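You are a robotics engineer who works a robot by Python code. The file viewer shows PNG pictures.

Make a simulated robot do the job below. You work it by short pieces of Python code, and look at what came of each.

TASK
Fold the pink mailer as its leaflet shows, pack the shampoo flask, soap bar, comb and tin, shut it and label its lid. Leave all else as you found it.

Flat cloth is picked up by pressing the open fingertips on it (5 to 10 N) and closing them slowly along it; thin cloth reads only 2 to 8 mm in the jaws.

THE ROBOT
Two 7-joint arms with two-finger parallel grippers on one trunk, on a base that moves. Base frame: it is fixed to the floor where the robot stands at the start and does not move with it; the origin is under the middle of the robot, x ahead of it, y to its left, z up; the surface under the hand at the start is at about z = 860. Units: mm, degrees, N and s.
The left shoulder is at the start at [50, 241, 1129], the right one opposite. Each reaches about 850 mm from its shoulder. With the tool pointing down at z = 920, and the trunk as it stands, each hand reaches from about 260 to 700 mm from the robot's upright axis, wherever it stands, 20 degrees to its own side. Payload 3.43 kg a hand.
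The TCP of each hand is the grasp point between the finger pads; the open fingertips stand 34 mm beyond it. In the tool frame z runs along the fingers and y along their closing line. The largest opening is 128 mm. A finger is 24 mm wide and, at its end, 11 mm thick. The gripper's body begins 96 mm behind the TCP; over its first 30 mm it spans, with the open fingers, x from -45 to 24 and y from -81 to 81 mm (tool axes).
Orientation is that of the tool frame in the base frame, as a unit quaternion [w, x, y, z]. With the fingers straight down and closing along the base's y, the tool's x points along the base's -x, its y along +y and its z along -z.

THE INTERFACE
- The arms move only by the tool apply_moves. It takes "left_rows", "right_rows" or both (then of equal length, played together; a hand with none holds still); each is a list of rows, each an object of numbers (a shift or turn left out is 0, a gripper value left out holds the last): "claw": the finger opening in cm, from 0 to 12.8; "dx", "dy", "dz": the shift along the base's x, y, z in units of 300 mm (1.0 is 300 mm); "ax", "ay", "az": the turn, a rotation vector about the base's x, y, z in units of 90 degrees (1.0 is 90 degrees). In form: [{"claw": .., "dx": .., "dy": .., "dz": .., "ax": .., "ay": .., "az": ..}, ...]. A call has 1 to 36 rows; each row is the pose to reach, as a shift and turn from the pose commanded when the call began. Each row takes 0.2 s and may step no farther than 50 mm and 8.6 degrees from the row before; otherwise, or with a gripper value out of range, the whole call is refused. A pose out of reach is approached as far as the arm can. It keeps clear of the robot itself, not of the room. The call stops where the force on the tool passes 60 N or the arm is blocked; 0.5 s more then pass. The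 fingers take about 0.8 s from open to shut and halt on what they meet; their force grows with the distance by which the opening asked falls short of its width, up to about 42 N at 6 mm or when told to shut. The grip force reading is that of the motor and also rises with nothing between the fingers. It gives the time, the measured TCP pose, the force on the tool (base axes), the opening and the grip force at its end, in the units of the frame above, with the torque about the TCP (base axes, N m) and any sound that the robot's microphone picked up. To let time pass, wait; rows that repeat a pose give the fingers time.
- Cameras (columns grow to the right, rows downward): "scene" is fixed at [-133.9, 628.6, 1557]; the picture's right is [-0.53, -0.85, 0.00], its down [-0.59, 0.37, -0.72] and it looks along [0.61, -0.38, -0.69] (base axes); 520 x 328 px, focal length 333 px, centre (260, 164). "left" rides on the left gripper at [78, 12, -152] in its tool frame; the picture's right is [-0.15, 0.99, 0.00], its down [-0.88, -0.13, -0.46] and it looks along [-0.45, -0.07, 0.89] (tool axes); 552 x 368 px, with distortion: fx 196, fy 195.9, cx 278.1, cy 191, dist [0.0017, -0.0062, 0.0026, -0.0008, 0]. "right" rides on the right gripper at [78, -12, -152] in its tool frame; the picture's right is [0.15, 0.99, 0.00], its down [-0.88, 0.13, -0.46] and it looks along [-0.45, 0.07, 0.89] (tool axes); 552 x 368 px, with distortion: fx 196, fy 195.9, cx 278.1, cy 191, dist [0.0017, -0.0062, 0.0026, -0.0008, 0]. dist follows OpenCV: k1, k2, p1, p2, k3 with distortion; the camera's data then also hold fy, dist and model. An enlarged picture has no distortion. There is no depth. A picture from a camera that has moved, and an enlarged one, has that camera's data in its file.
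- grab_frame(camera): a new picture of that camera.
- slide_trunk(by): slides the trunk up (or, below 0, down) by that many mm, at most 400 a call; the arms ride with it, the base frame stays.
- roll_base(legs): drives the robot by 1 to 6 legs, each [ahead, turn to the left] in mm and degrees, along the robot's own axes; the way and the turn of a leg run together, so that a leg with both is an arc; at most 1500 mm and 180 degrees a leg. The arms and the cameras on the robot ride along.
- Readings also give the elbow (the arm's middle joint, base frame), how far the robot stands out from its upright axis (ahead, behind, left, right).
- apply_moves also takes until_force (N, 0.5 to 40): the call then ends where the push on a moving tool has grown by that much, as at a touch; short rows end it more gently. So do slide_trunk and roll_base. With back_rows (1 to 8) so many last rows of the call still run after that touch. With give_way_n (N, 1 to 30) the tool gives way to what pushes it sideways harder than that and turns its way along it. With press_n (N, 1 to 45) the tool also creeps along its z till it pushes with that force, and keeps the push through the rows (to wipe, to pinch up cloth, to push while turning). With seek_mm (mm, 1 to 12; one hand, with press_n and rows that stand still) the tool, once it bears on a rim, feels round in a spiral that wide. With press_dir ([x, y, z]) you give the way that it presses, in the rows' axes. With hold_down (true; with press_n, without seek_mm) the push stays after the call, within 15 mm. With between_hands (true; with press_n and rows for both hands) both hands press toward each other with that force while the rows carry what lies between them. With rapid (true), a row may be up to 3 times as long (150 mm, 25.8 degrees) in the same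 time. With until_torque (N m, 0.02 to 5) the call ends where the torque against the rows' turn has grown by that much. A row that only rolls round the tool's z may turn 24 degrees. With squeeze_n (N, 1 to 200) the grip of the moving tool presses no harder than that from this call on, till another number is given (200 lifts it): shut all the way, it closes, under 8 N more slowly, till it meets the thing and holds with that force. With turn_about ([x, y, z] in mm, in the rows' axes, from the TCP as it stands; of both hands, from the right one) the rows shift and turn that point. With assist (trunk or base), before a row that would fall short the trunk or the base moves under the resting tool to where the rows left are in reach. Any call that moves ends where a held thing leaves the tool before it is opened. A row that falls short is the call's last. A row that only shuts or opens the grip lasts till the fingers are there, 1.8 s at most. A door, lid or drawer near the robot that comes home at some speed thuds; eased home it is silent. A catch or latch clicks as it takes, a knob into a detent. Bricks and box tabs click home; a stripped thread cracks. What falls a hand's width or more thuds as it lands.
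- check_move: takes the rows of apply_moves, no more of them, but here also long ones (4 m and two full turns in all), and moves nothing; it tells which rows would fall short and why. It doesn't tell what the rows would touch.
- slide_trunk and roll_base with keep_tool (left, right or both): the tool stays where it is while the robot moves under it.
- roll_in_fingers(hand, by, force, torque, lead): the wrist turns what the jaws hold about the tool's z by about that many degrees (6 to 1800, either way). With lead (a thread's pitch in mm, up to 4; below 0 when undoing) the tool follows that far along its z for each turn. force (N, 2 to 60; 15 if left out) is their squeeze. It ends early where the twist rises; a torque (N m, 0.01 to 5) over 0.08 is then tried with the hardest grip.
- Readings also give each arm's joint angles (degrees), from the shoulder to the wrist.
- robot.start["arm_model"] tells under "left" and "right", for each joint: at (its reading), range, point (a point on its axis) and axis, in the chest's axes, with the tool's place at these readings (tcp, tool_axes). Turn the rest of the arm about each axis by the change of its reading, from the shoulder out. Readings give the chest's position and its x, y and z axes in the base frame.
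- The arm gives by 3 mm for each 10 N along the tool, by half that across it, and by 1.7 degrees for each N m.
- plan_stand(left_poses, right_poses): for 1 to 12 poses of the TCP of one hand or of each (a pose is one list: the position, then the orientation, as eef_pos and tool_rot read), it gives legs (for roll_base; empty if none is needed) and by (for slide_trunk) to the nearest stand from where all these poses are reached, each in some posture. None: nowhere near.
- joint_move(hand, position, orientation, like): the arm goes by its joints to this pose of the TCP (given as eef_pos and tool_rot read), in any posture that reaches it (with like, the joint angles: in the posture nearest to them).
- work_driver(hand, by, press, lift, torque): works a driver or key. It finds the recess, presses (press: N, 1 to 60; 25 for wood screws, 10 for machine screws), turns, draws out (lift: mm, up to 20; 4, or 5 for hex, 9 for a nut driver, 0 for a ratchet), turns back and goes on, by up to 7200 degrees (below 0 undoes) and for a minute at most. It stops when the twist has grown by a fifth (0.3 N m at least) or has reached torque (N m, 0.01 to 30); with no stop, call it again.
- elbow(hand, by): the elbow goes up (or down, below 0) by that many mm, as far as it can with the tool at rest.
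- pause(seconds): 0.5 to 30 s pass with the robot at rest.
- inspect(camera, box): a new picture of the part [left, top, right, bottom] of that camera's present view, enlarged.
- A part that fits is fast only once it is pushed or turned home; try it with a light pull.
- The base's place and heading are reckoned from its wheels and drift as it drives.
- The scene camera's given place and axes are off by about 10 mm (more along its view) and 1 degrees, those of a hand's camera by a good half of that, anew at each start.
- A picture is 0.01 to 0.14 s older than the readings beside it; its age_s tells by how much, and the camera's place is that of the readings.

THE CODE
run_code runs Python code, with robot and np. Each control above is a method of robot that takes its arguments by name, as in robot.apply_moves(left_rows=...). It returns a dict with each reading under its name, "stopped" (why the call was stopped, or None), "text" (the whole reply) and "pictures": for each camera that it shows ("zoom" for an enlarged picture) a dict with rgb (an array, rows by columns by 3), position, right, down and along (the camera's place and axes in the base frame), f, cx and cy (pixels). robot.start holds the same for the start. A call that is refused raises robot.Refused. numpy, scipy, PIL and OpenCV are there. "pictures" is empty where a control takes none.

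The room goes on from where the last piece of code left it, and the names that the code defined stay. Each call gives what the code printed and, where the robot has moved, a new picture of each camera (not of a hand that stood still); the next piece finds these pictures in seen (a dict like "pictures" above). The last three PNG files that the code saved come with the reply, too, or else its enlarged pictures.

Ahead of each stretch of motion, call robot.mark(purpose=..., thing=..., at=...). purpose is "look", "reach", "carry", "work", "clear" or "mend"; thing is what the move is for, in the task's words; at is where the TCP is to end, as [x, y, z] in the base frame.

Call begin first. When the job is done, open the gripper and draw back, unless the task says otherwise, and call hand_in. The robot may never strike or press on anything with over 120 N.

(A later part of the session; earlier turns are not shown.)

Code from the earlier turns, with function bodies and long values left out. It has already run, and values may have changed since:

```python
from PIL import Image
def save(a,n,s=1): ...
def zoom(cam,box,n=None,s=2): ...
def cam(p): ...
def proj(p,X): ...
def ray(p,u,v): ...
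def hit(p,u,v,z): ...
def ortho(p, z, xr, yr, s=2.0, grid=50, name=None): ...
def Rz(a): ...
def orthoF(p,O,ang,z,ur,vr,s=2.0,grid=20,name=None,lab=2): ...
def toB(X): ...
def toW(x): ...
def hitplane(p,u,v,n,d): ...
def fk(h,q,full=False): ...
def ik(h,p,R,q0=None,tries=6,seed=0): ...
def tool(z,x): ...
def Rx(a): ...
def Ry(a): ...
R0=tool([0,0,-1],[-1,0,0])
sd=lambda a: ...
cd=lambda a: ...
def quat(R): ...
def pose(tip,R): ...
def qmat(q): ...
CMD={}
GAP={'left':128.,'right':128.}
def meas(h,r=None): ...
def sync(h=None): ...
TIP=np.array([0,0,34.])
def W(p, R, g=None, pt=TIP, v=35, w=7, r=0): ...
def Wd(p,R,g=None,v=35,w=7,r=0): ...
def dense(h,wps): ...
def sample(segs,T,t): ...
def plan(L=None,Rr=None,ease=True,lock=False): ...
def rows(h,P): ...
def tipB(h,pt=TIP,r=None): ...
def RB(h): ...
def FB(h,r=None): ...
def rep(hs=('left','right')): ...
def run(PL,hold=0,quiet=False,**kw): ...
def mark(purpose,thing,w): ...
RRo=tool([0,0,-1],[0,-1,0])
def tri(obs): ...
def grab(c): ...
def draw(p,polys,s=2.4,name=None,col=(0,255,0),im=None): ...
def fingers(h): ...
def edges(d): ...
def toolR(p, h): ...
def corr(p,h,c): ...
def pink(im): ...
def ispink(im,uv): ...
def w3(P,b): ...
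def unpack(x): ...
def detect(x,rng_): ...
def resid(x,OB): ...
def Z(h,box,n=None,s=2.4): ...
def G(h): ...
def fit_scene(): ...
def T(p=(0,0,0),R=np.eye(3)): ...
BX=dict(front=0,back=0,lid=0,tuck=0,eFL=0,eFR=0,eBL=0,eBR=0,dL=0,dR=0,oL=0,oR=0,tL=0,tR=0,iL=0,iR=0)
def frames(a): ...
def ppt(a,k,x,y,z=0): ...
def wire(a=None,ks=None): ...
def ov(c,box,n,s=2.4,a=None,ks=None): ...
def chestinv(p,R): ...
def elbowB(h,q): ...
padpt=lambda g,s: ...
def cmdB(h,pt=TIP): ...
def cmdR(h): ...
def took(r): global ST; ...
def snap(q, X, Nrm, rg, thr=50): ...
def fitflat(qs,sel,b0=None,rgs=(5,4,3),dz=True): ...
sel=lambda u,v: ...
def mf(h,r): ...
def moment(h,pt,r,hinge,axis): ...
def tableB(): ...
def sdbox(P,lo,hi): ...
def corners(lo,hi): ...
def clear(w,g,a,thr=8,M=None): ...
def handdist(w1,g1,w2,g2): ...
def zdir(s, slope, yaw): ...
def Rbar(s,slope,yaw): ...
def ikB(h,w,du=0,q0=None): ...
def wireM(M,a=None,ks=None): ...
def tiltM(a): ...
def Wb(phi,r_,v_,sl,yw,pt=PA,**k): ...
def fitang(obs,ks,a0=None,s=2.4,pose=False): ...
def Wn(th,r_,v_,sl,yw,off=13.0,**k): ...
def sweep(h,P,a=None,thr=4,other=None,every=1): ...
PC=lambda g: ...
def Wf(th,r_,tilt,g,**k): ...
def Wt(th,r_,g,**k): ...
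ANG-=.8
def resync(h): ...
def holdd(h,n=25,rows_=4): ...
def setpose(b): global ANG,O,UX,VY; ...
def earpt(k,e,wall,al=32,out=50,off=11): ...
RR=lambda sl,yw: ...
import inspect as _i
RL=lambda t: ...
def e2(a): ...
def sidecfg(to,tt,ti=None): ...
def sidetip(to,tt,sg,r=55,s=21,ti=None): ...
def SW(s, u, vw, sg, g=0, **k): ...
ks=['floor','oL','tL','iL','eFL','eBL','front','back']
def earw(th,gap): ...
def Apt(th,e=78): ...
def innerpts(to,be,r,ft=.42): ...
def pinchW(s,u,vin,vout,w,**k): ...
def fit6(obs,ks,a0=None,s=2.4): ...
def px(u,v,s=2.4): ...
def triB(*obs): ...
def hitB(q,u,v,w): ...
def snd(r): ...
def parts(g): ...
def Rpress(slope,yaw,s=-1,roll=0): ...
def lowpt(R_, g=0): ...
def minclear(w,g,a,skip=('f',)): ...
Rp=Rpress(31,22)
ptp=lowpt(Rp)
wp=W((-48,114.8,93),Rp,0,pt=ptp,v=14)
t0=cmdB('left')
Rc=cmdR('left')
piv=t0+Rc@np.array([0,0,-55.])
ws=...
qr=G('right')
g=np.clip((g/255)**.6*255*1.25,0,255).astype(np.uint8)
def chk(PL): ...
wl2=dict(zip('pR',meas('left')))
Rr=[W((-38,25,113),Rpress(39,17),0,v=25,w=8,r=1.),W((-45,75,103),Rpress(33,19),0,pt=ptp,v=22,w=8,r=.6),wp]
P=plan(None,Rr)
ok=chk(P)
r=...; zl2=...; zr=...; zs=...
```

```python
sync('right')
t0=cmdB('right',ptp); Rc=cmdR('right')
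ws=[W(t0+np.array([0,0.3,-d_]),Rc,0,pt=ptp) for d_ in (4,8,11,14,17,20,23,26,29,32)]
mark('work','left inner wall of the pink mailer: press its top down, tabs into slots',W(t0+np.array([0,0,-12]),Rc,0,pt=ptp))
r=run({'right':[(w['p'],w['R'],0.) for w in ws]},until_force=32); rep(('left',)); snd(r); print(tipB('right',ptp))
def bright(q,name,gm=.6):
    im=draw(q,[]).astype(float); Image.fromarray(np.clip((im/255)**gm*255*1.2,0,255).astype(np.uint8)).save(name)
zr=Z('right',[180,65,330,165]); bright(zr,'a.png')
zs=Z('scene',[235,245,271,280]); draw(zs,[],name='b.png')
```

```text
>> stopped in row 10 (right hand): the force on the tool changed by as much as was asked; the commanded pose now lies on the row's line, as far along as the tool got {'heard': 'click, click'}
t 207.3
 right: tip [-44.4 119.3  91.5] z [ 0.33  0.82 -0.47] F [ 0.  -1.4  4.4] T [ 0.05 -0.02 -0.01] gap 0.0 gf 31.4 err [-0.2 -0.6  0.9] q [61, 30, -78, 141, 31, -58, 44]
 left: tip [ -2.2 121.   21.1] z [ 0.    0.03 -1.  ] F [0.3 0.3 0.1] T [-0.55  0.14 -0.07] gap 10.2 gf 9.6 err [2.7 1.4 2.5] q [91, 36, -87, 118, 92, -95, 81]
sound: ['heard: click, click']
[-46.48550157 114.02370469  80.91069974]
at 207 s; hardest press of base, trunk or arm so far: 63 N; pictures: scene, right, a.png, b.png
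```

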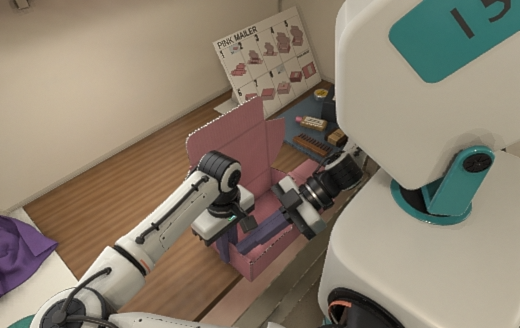

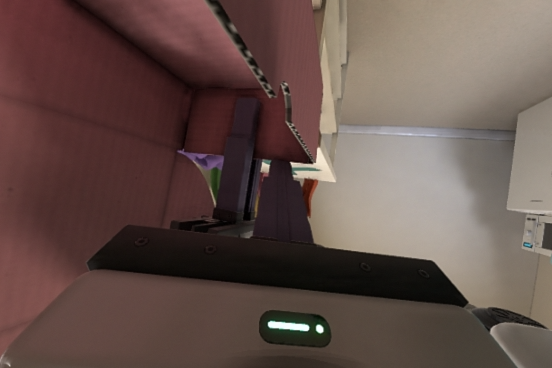

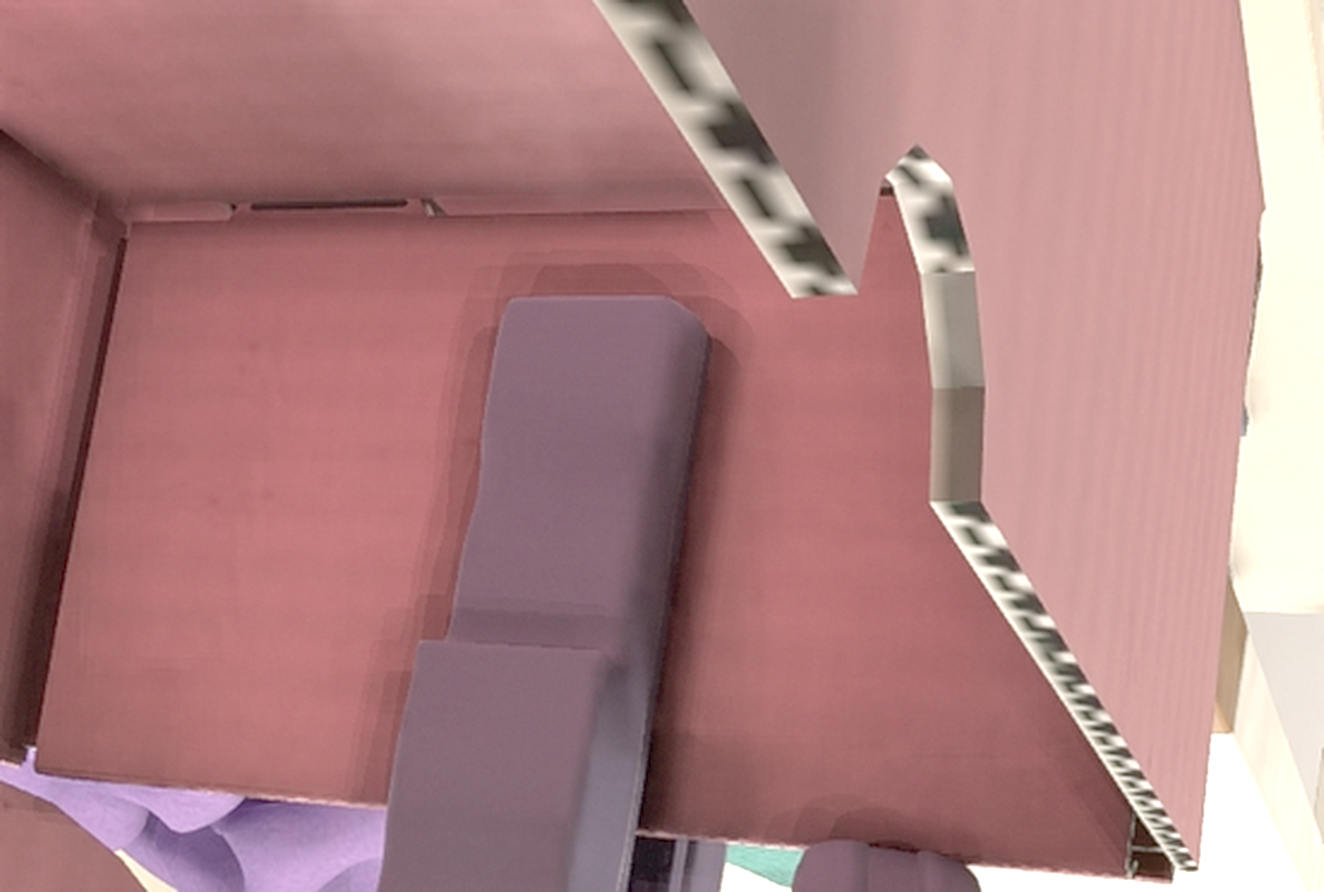

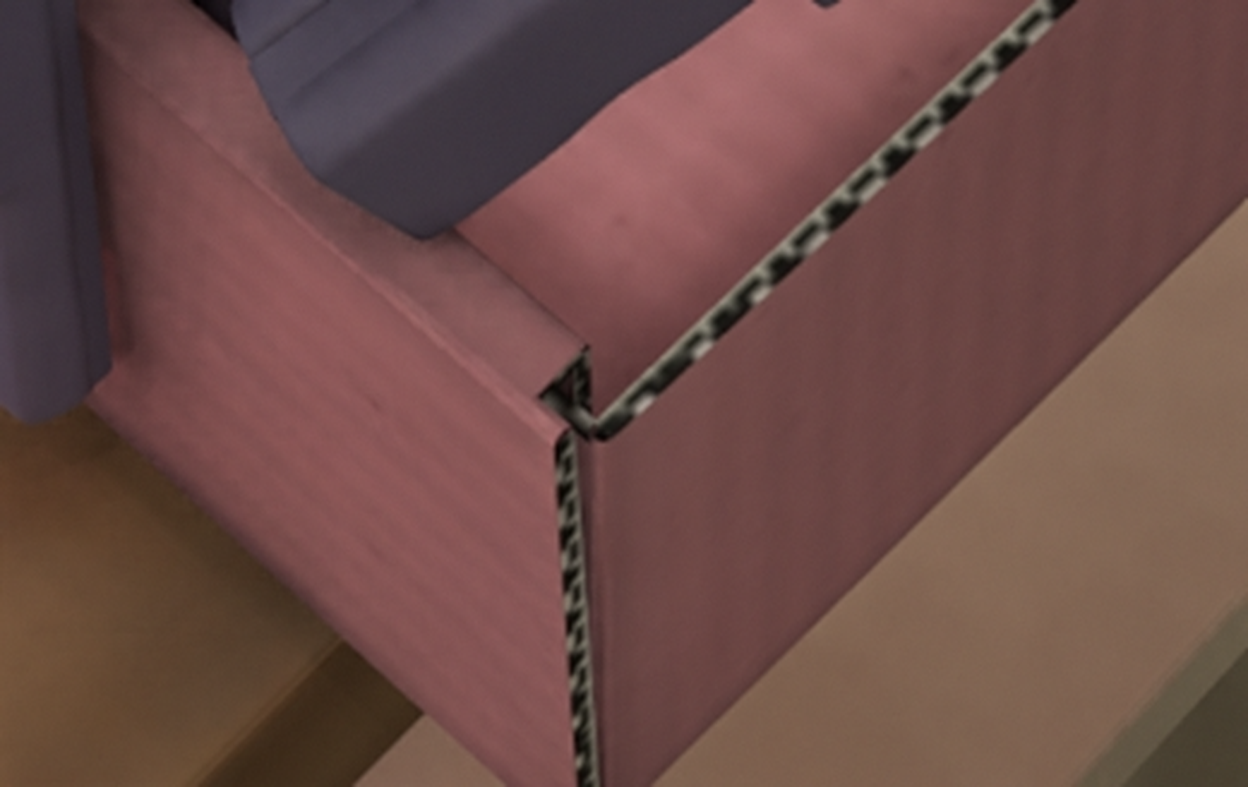

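```python
setpose(np.r_[toW([0.3,-1.5,0])[:2],ANG-.6]); BX.update(tL=80,iL=100)
sync('left'); sync('right'); print(tableB(),tipB('left'))
RRt=lambda t: Rx(t)@R0
Rr=[W((-47,112,98),Rp,0,pt=ptp,v=16,r=.5),W((-44,72,104),Rpress(34,18),0,pt=ptp,v=25,w=8,r=.6),W((-36,20,116),Rpress(42,15),0,v=30,w=8,r=1.),W((-34,-90,124),Rpress(58,8,-1,30),0,v=35,w=8.4,r=1.5),W((-55,-240,100),Rpress(54,0,-1,72),0,v=35,w=8.4,r=1.5),W((-64,-322,34),RRt(45),0,v=30,w=8)]
print(Rpress(45,0,-1,90).round(2),RRt(45).round(2))
tl=tipB('left')
L=[W(tl+np.array([0,-1,3]),Rx(1)@R0,26,v=2,r=.3),W((-5,119,55),R0,28,v=10,r=.6),W((-7,116,100),R0,34,v=14,r=1),W((-10,80,104),R0,46,v=20,r=1),W((-11,71,70),R0,48,v=22,r=.8),W((-11,71,9),R0,48,v=18)]
P=plan(L,Rr); ok=chk(P)
for i,((p,R_,g),(p2,R2_,g2)) in enumerate(zip(P['left'],P['right'])):
    w=dict(p=p,R=R_); w2=dict(p=p2,R=R2_); print(i,toB(p+R_@TIP).round(),round(g),toB(p2+R2_@TIP).round(),handdist(w,g,w2,g2),'|',clear(w,g,BX,4),'|',clear(w2,g2,BX,8))
```

```text
[[ -37.7 -268.1    0. ]
 [ -43.5   11.9    0. ]
 [ -49.4  291.8    0. ]] [ -3.83019385 122.42525595  21.11971882]
[[-1.   -0.    0.  ]
 [-0.    0.71  0.71]
 [-0.    0.71 -0.71]] [[-1.    0.    0.  ]
 [ 0.    0.71  0.71]
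 [ 0.    0.71 -0.71]]
18 rows: every row is in reach
0 [ -4. 122.  22.] 9 [-45. 119.  99.] 16 | f-/eFL:1 F-/eFL:2 f-/eBL:1 F-/eBL:2 f+/oL:2 F+/oL:2 F+/tL:2 F-/tL:-0 f-/iL:-2 F-/iL:-1 | f+/tL:7 f-/tL:8 f+/iL:7 f-/iL:8
1 [ -4. 122.  24.] 22 [-44. 110. 109.] 15 |  | 
2 [ -4. 121.  30.] 26 [-42.  87. 113.] 12 |  | 
3 [ -4. 120.  39.] 27 [-40.  60. 115.] 25 |  | 
4 [ -5. 120.  48.] 28 [-37.  30. 116.] 47 |  | 
5 [ -5. 119.  57.] 28 [-36.   0. 117.] 70 |  | 
6 [ -6. 118.  69.] 30 [-35. -30. 120.] 94 |  | 
7 [ -6. 117.  81.] 31 [-35. -60. 121.] 121 |  | 
8 [ -7. 116.  92.] 33 [-36. -91. 121.] 143 |  | 
9 [ -8. 108. 100.] 36 [ -39. -122.  118.] 161 |  | 
10 [ -9.  92. 102.] 42 [ -43. -154.  114.] 177 |  | 
11 [-10.  80.  96.] 46 [ -48. -187.  109.] 198 |  | 
12 [-11.  74.  80.] 47 [ -52. -218.  102.] 226 |  | 
13 [-11.  71.  63.] 48 [ -55. -245.   91.] 252 |  | 
14 [-11.  71.  48.] 48 [ -58. -269.   77.] 274 | F+/tL:4 F+/iL:4 | 
15 [-11.  71.  32.] 48 [ -60. -290.   60.] 296 | F+/tL:4 F+/iL:4 | 
16 [-11.  71.  17.] 48 [ -63. -311.   43.] 317 | F+/tL:4 F+/iL:4 | 
17 [-11.  71.   9.] 48 [ -64. -322.   34.] 328 | F+/tL:4 F+/iL:4 f+/table:9 f-/table:9 |
at 207 s; hardest press of base, trunk or arm so far: 63 N; pictures: scene
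```

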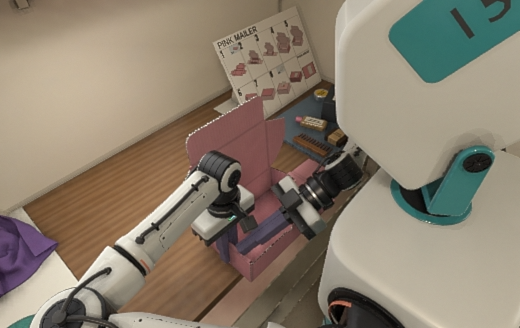

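```python
Rr[-1]=W((-64,-318,34),RRt(40),0,v=30,w=8)
L=[W((-5,120,55),R0,28,v=12,r=.6),W((-7,116,100),R0,34,v=16,r=1),W((-10,77,104),R0,46,v=20,r=1),W((-11,67,70),R0,48,v=22,r=.8),W((-11,67,9),R0,48,v=18)]
PLl=plan(L,None)['left']; PRr=plan(None,Rr)['right']
PLl=[(CMD['left'][0],CMD['left'][1],26.)]*3+PLl
n=max(len(PLl),len(PRr)); PLl+=PLl[-1:]*(n-len(PLl)); PRr+=PRr[-1:]*(n-len(PRr)); P={'left':PLl,'right':PRr}
ok=chk(P); print([handdist(dict(p=p,R=R_),g,dict(p=p2,R=R2_),g2) for (p,R_,g),(p2,R2_,g2) in zip(PLl,PRr)][:8]); sweep('left',PLl[4:],BX,thr=4)
if ok:
    mark('reach','floor of the pink mailer (left hand) and its right side panel (right hand)',L[-1])
    r=run(P,squeeze_n=200); snd(r)
    q=Z('scene',[150,100,350,300]); qr=G('right'); ql=G('left')
    draw(q,wire(),name='a.png'); draw(qr,wire()+[toW(np.r_[[[-35,-400,0]],tableB()])],name='b.png'); draw(ql,wire(),name='c.png')
```

```text
18 rows: every row is in reach
[20, 14, 9, 13, 38, 64, 91, 119]
  row 0 [ -4. 121.  39.] F-/tL:3 f-/iL:2 F-/iL:3 999
  row 12 [-11.  67.   9.] f+/table:9 f-/table:9 999
  row 13 [-11.  67.   9.] f+/table:9 f-/table:9 999
t 212.0
 left: tip [-12.7  67.    8.3] z [-0.    0.02 -1.  ] F [-0.6  0.6  0.6] T [0.01 0.03 0.02] gap 48.7 gf 0.1 err [-1.7 -0.5 -0.7] q [90, 27, -88, 115, 91, -92, 87]
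 right: tip [ -64.6 -316.1   32.5] z [-0.01  0.64 -0.77] F [-0.1  0.  -0.6] T [0.03 0.   0.03] gap 0.0 gf 30.9 err [-0.2  1.9 -1.4] q [64, 103, -74, 118, 131, -71, 6]
sound: []
at 212 s; hardest press of base, trunk or arm so far: 63 N; pictures: scene, right, left, a.png, b.png, c.png
```

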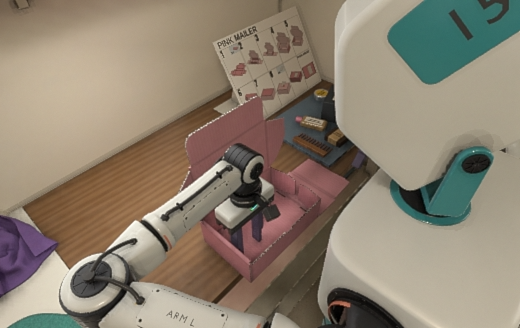

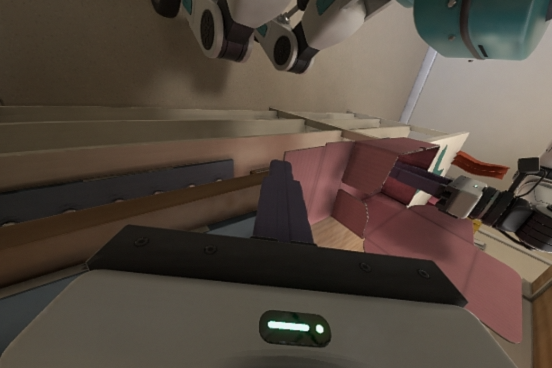

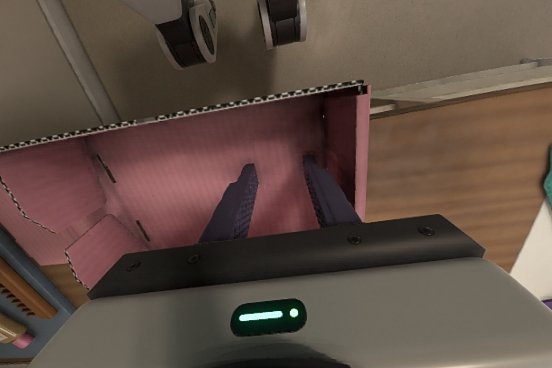

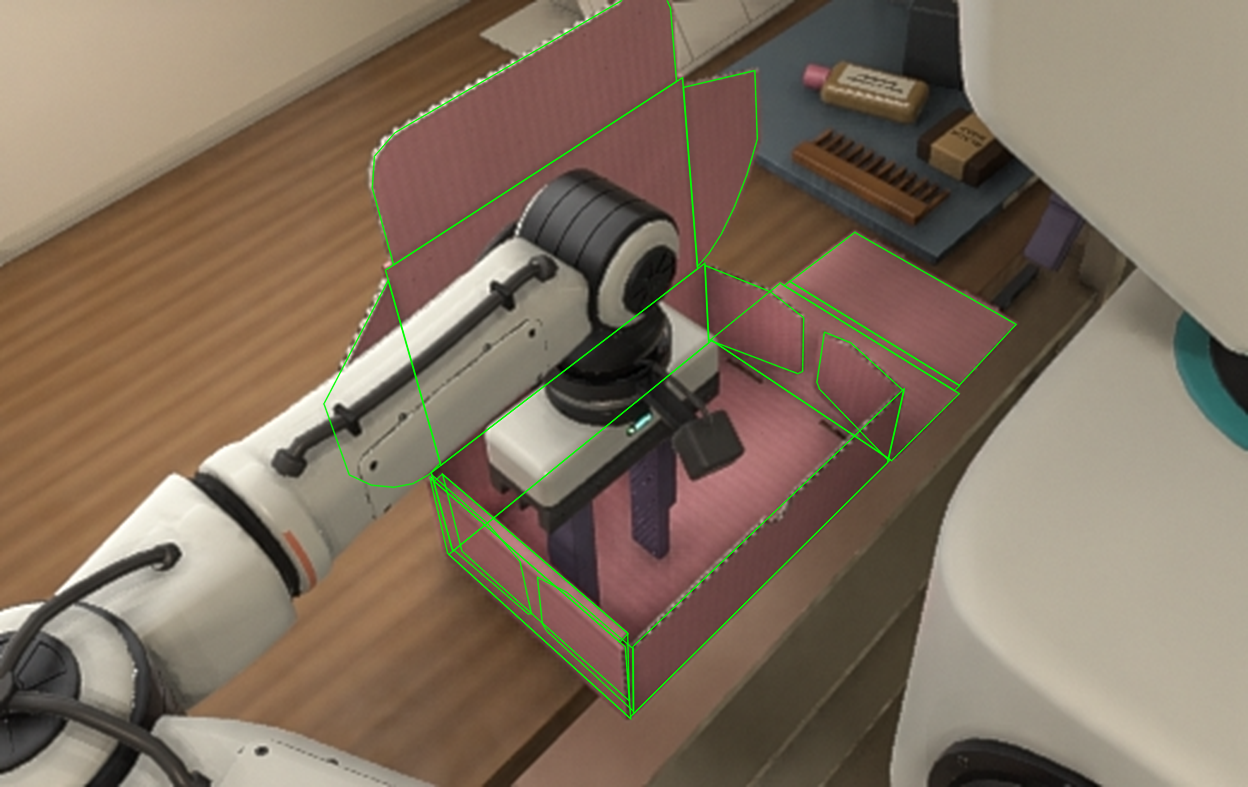

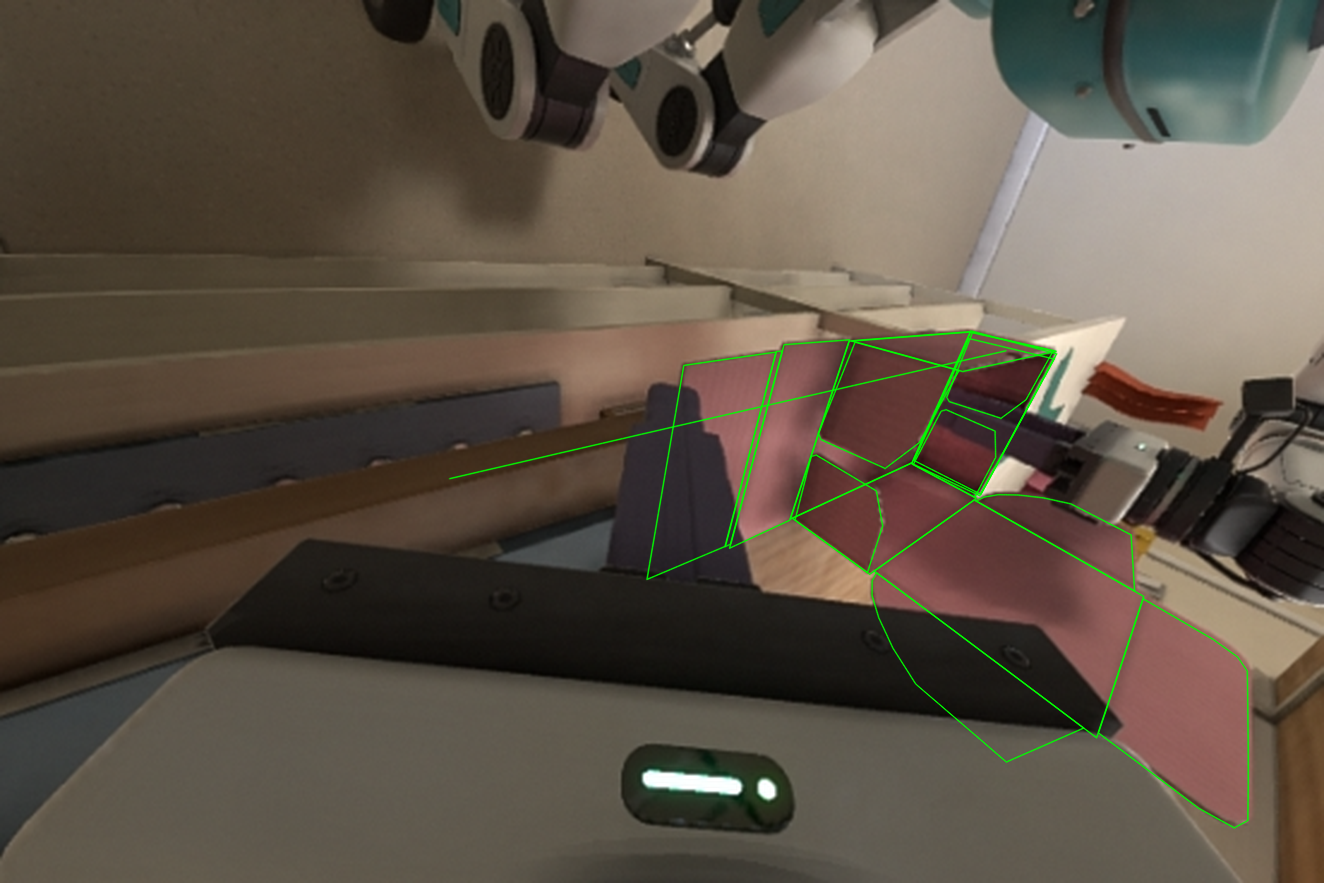

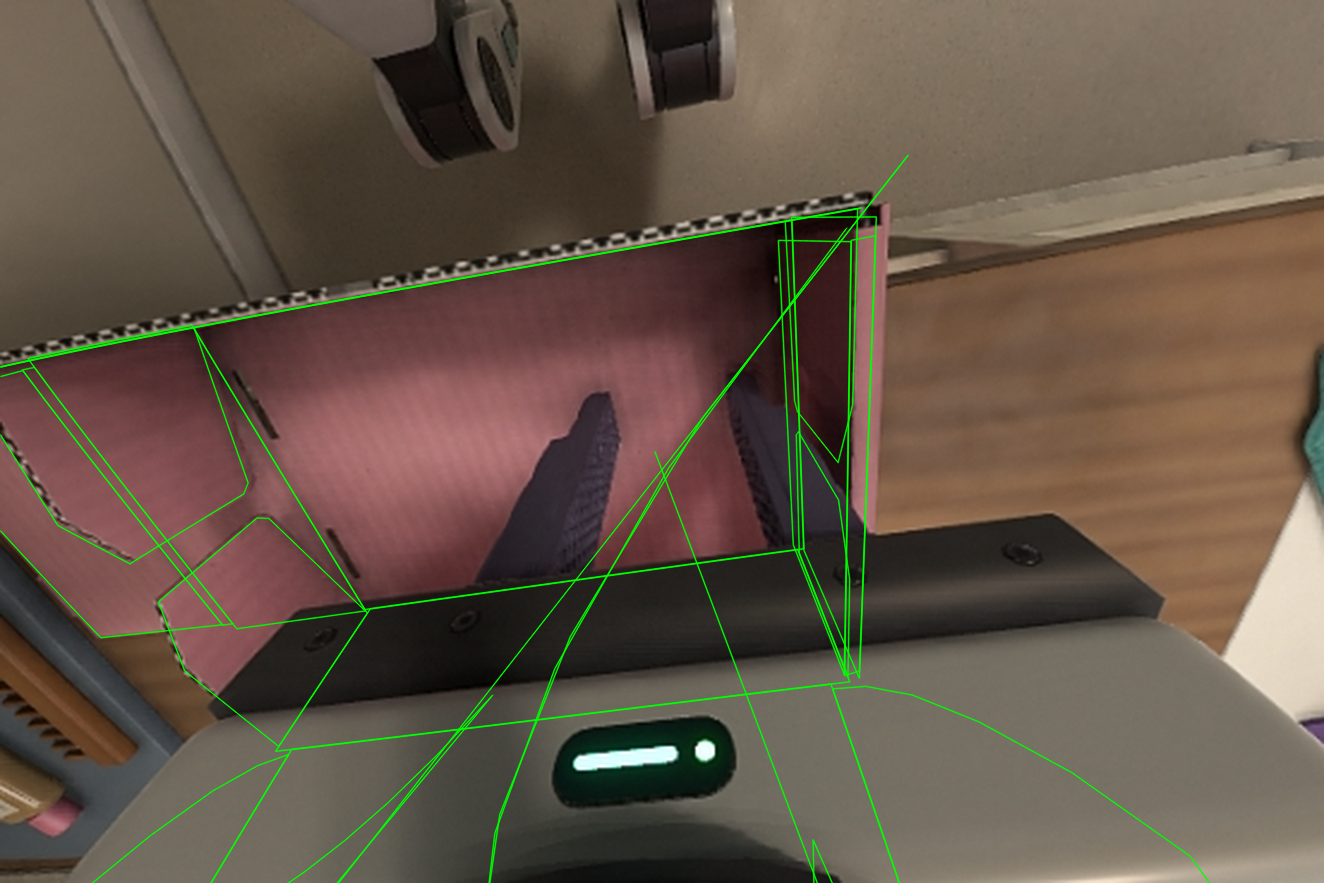

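```python
BX.update(front=86,back=86.5)
Rr=[SW(-1,-66,(301,0),50,v=20,r=.6),SW(-1,-66,(286,-22),50,v=14,r=.3)]
for to,tt,sg in [(0,0,50),(10,1.5,50),(22,3,50),(36,5,50),(50,6,54),(65,7,59)]:
    vw=sidetip(to,tt,sg,s=18,r=57); Rr.append(SW(-1,-66,vw,sg,v=16))
for to,be,r_,sg,u in [(75,15,61,65,-48),(83,17,65,72,-24),(90,26,66,80,-10),(91,38,64,87,-8),(91,52,61,90,-8)]:
    Rr.append(SW(-1,u,sidetip(to,be/2,sg,r=r_),sg,v=13,w=5))
C,H1,ph=innerpts(90,68,58); Rr.append(pinchW(-1,-7,C[0]+11,C[0]+11+26,C[1]+1,v=10,r=.5))
C,H1,ph=innerpts(89,83,58); Rr.append(pinchW(-1,-6,C[0]+11,134,C[1]+1,v=8,r=.3))
P=plan(None,Rr); ok=chk(P); wl2=W((-12,67,2),R0)
for i,(p,R_,g) in enumerate(P['right']):
    w=dict(p=p,R=R_); 
    if i<7 or i>17: print(i,toB(p+R_@TIP).round(),round(g),handdist(w,g,wl2,48),[c for c in clear(w,g,BX,10).split() if 'table' not in c or c[0] not in 'fF'],ikB('right',w)[2])
```

```text
33 rows: every row is in reach
0 [ -65. -314.   25.] 0 317 [] [-350.0, -559.0, 293.0]
1 [ -66. -305.    8.] 0 315 [] [-344.0, -559.0, 293.0]
2 [ -66. -297.   -7.] 0 313 ['f+/iR:5'] [-338.0, -560.0, 293.0]
3 [ -66. -289.  -18.] 0 311 ['f+/iR:5'] [-331.0, -560.0, 292.0]
4 [ -66. -279.  -17.] 0 302 ['f+/iR:-3', 'f-/iR:8'] [-328.0, -560.0, 291.0]
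5 [ -66. -278.   -1.] 0 294 ['f+/iR:-2', 'f-/iR:-3'] [-333.0, -560.0, 292.0]
6 [ -66. -276.   14.] 0 285 ['f-/iR:6'] [-336.0, -560.0, 292.0]
18 [ -54. -162.  135.] 0 147 [] [-189.0, -534.0, 276.0]
19 [ -47. -153.  139.] 0 138 [] [-169.0, -524.0, 288.0]
20 [ -39. -146.  141.] 0 130 [] [-155.0, -513.0, 311.0]
21 [ -30. -138.  143.] 0 122 [] [-133.0, -499.0, 312.0]
22 [ -23. -129.  145.] 0 114 [] [-120.0, -484.0, 331.0]
23 [ -18. -119.  144.] 0 97 [] [-103.0, -466.0, 338.0]
24 [ -13. -109.  143.] 0 79 [] [-88.0, -447.0, 348.0]
25 [ -9. -99. 140.] 0 60 [] [-81.0, -426.0, 374.0]
26 [ -8. -90. 134.] 0 41 [] [-70.0, -399.0, 391.0]
27 [ -8. -83. 125.] 0 28 [] [-63.0, -382.0, 394.0]
28 [ -8. -85. 116.] 11 28 [] [-59.0, -381.0, 388.0]
29 [ -7. -90. 108.] 26 33 [] [-61.0, -386.0, 386.0]
30 [ -7. -96. 102.] 40 39 [] [-62.0, -391.0, 382.0]
31 [  -6. -101.   97.] 53 44 [] [-63.0, -396.0, 378.0]
32 [  -6. -104.   94.] 60 46 [] [-64.0, -399.0, 376.0]
at 212 s; hardest press of base, trunk or arm so far: 63 N; pictures: scene
```

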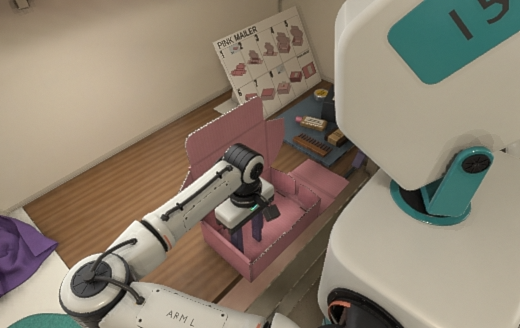

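```python
sync('left')
mark('work','hold the floor of the pink mailer',W((-12,67,2),R0))
w=W(cmdB('left'),R0)
r=run({'left':[(w['p'],w['R'],48.)]*3},press_n=28,hold_down=True)
mark('work','right side wall of the pink mailer: up, inner wall over the ears',Rr[-1])
r=run(plan(None,Rr),hold=1); snd(r); rep(('left',))
aa=dict(BX,oR=89,tR=41,iR=42,eFR=88,eBR=88); kr=['floor','oR','tR','iR','eFR','eBR','front','back']
zs=Z('scene',[230,140,350,250]); zr=Z('right',[170,50,370,240]); ql=G('left')
draw(zr,wire(aa,kr),name='a.png'); draw(ql,wire(aa,kr),name='b.png'); draw(zs,wire(aa,kr)+fingers('right'),name='c.png')
```

```text
t 212.9
 left: tip [-12.4  67.8   3.2] z [ 0.01 -0.   -1.  ] F [-1.1  2.9 23.9] T [0.12 0.18 0.  ] gap 48.2 gf 0.1 err [-0.2  0.4  7.2] q [89, 28, -89, 116, 89, -91, 86]
t 219.9
 right: tip [  -8.2 -102.3   94.8] z [-0.01  0.01 -1.  ] F [-0.1  1.2  1.6] T [0.12 0.01 0.02] gap 60.1 gf 0.2 err [-1.9  1.5  1. ] q [98, 33, -81, 116, 103, -99, 86]
sound: []
 left: tip [-12.2  67.7   3.2] z [ 0.01  0.   -1.  ] F [-1.8  4.4 27.5] T [0.18 0.19 0.04] gap 48.2 gf 0.0 err [-0.   0.3  7.2] q [89, 28, -89, 116, 89, -91, 86]
at 220 s; hardest press of base, trunk or arm so far: 63 N; pictures: scene, right, left, a.png, b.png, c.png
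```

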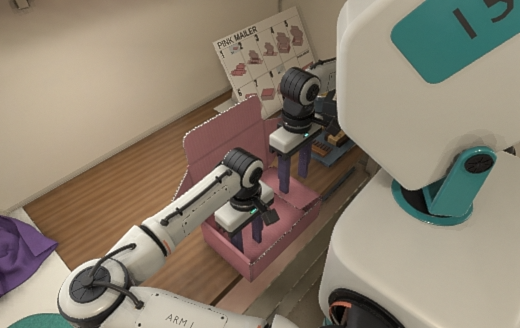

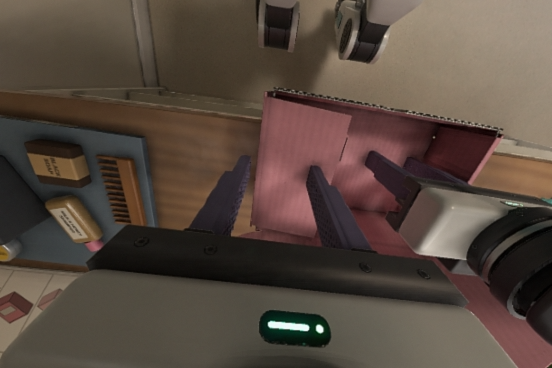

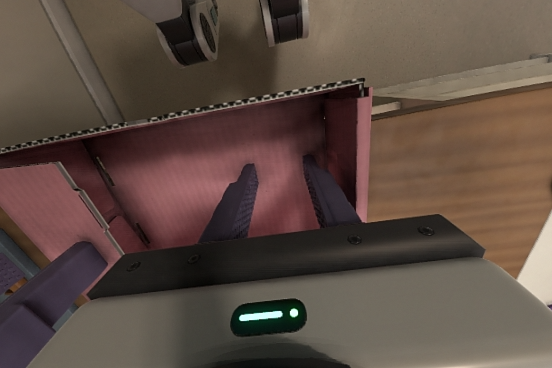

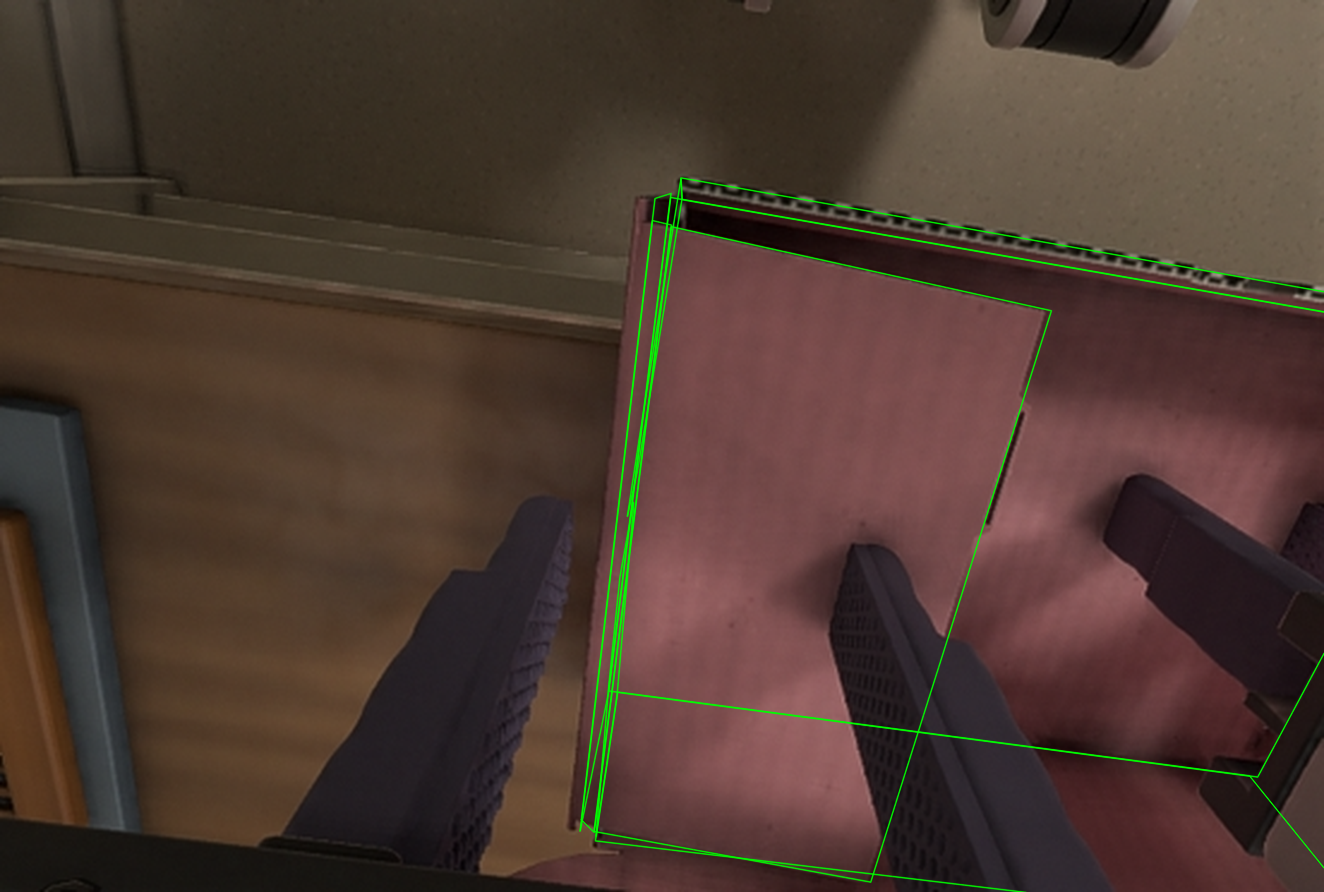

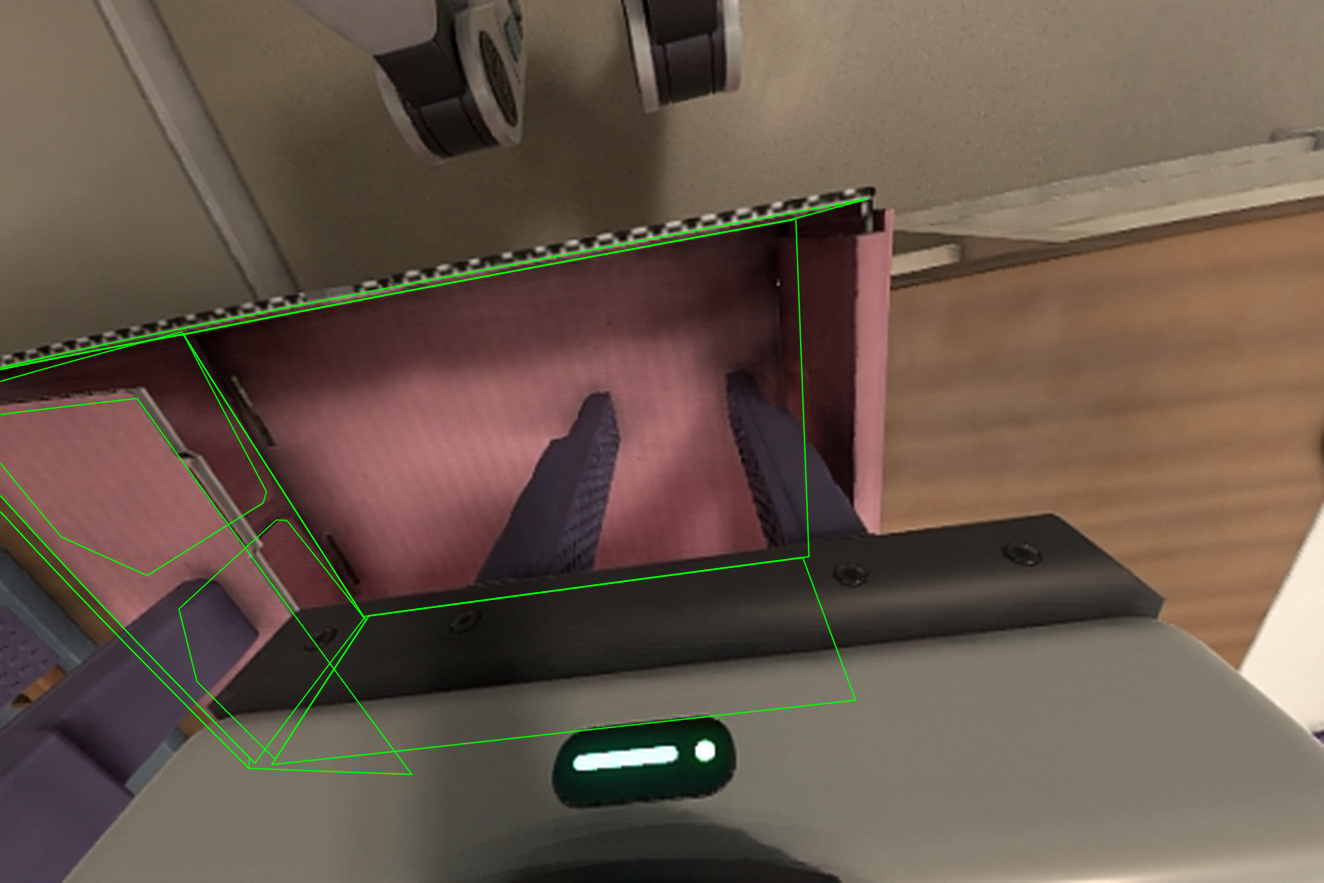

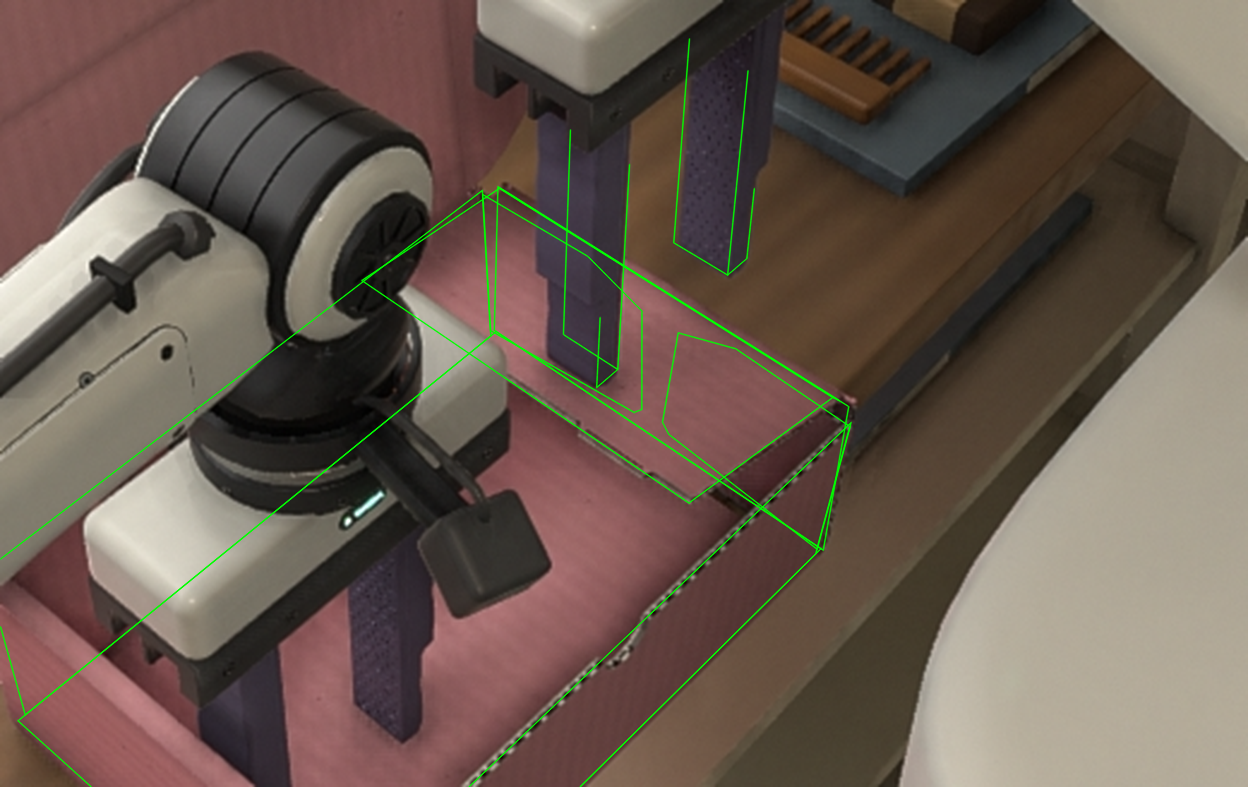

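```python
R2=[]
for to,be,r_,vo in [(88,95,48,134),(88,110,49,132),(88.5,126,50,129),(89,141,51,127),(89,155,52,126),(89,165,53,125.5)]:
    C,H1,ph=innerpts(to,be,r_,.48); R2.append(pinchW(-1,-5,C[0]+1,vo,C[1]+1,v=7,r=.3))
P=plan(None,R2)['right']
gs=[g for _,_,g in P]; P=[(p,R_,(g+g2)/2) for (p,R_,g),g2 in zip(P,gs[1:]+gs[-1:])]
for v,w,dl,g in [(117.2,29.5,.8,14),(119.2,28,1.8,9),(120.8,27,3,4),(121.8,26,4,2),(122,25,4,2),(122,24.5,4,2),(122,24.5,4,2)]:
    w_=W((-4.5,-v,w),Rx(-dl)@R0); P.append((w_['p'],w_['R'],float(g)))
print([(toB(p+R_@TIP)[1:].round(1).tolist(),round(g)) for p,R_,g in P])
P={'right':P}; ok=chk(P)
mark('work','right inner wall of the pink mailer: roll it in, press it out against the ears',w_)
r=run(P,squeeze_n=16); snd(r); rep(('left',))
zs=Z('scene',[290,185,330,215]); draw(zs,[],name='c.png'); zr=Z('right',[225,70,345,190]); draw(zr,[],name='a.png'); zl=Z('left',[20,120,200,260]); bright(zl,'b.png')
```

```text
[([-104.0, 90.5], 60), ([-104.0, 83.9], 60), ([-103.7, 77.3], 58), ([-103.4, 70.7], 56), ([-103.5, 64.1], 53), ([-103.7, 57.5], 49), ([-104.8, 51.0], 44), ([-106.2, 44.5], 38), ([-109.0, 38.6], 31), ([-112.4, 32.9], 24), ([-114.5, 30.3], 22), ([-117.2, 29.5], 14), ([-119.2, 28.0], 9), ([-120.8, 27.0], 4), ([-121.8, 26.0], 2), ([-122.0, 25.0], 2), ([-122.0, 24.5], 2), ([-122.0, 24.5], 2)]
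18 rows: every row is in reach
t 224.7
 right: tip [  -5.6 -113.6   26.6] z [-0.   -0.04 -1.  ] F [-1.3 12.3  6.3] T [ 0.8   0.06 -0.02] gap 27.6 gf 10.5 err [-1.   7.5  2.2] q [92, 34, -88, 118, 93, -94, 86]
sound: []
 left: tip [-11.6  65.5   3.2] z [ 0.01 -0.   -1.  ] F [-1.  -2.3 26.6] T [0.21 0.18 0.09] gap 48.2 gf 0.0 err [ 0.5 -1.8  7.2] q [89, 27, -89, 116, 89, -91, 86]
at 225 s; hardest press of base, trunk or arm so far: 63 N; pictures: scene, right, c.png, a.png, b.png
```

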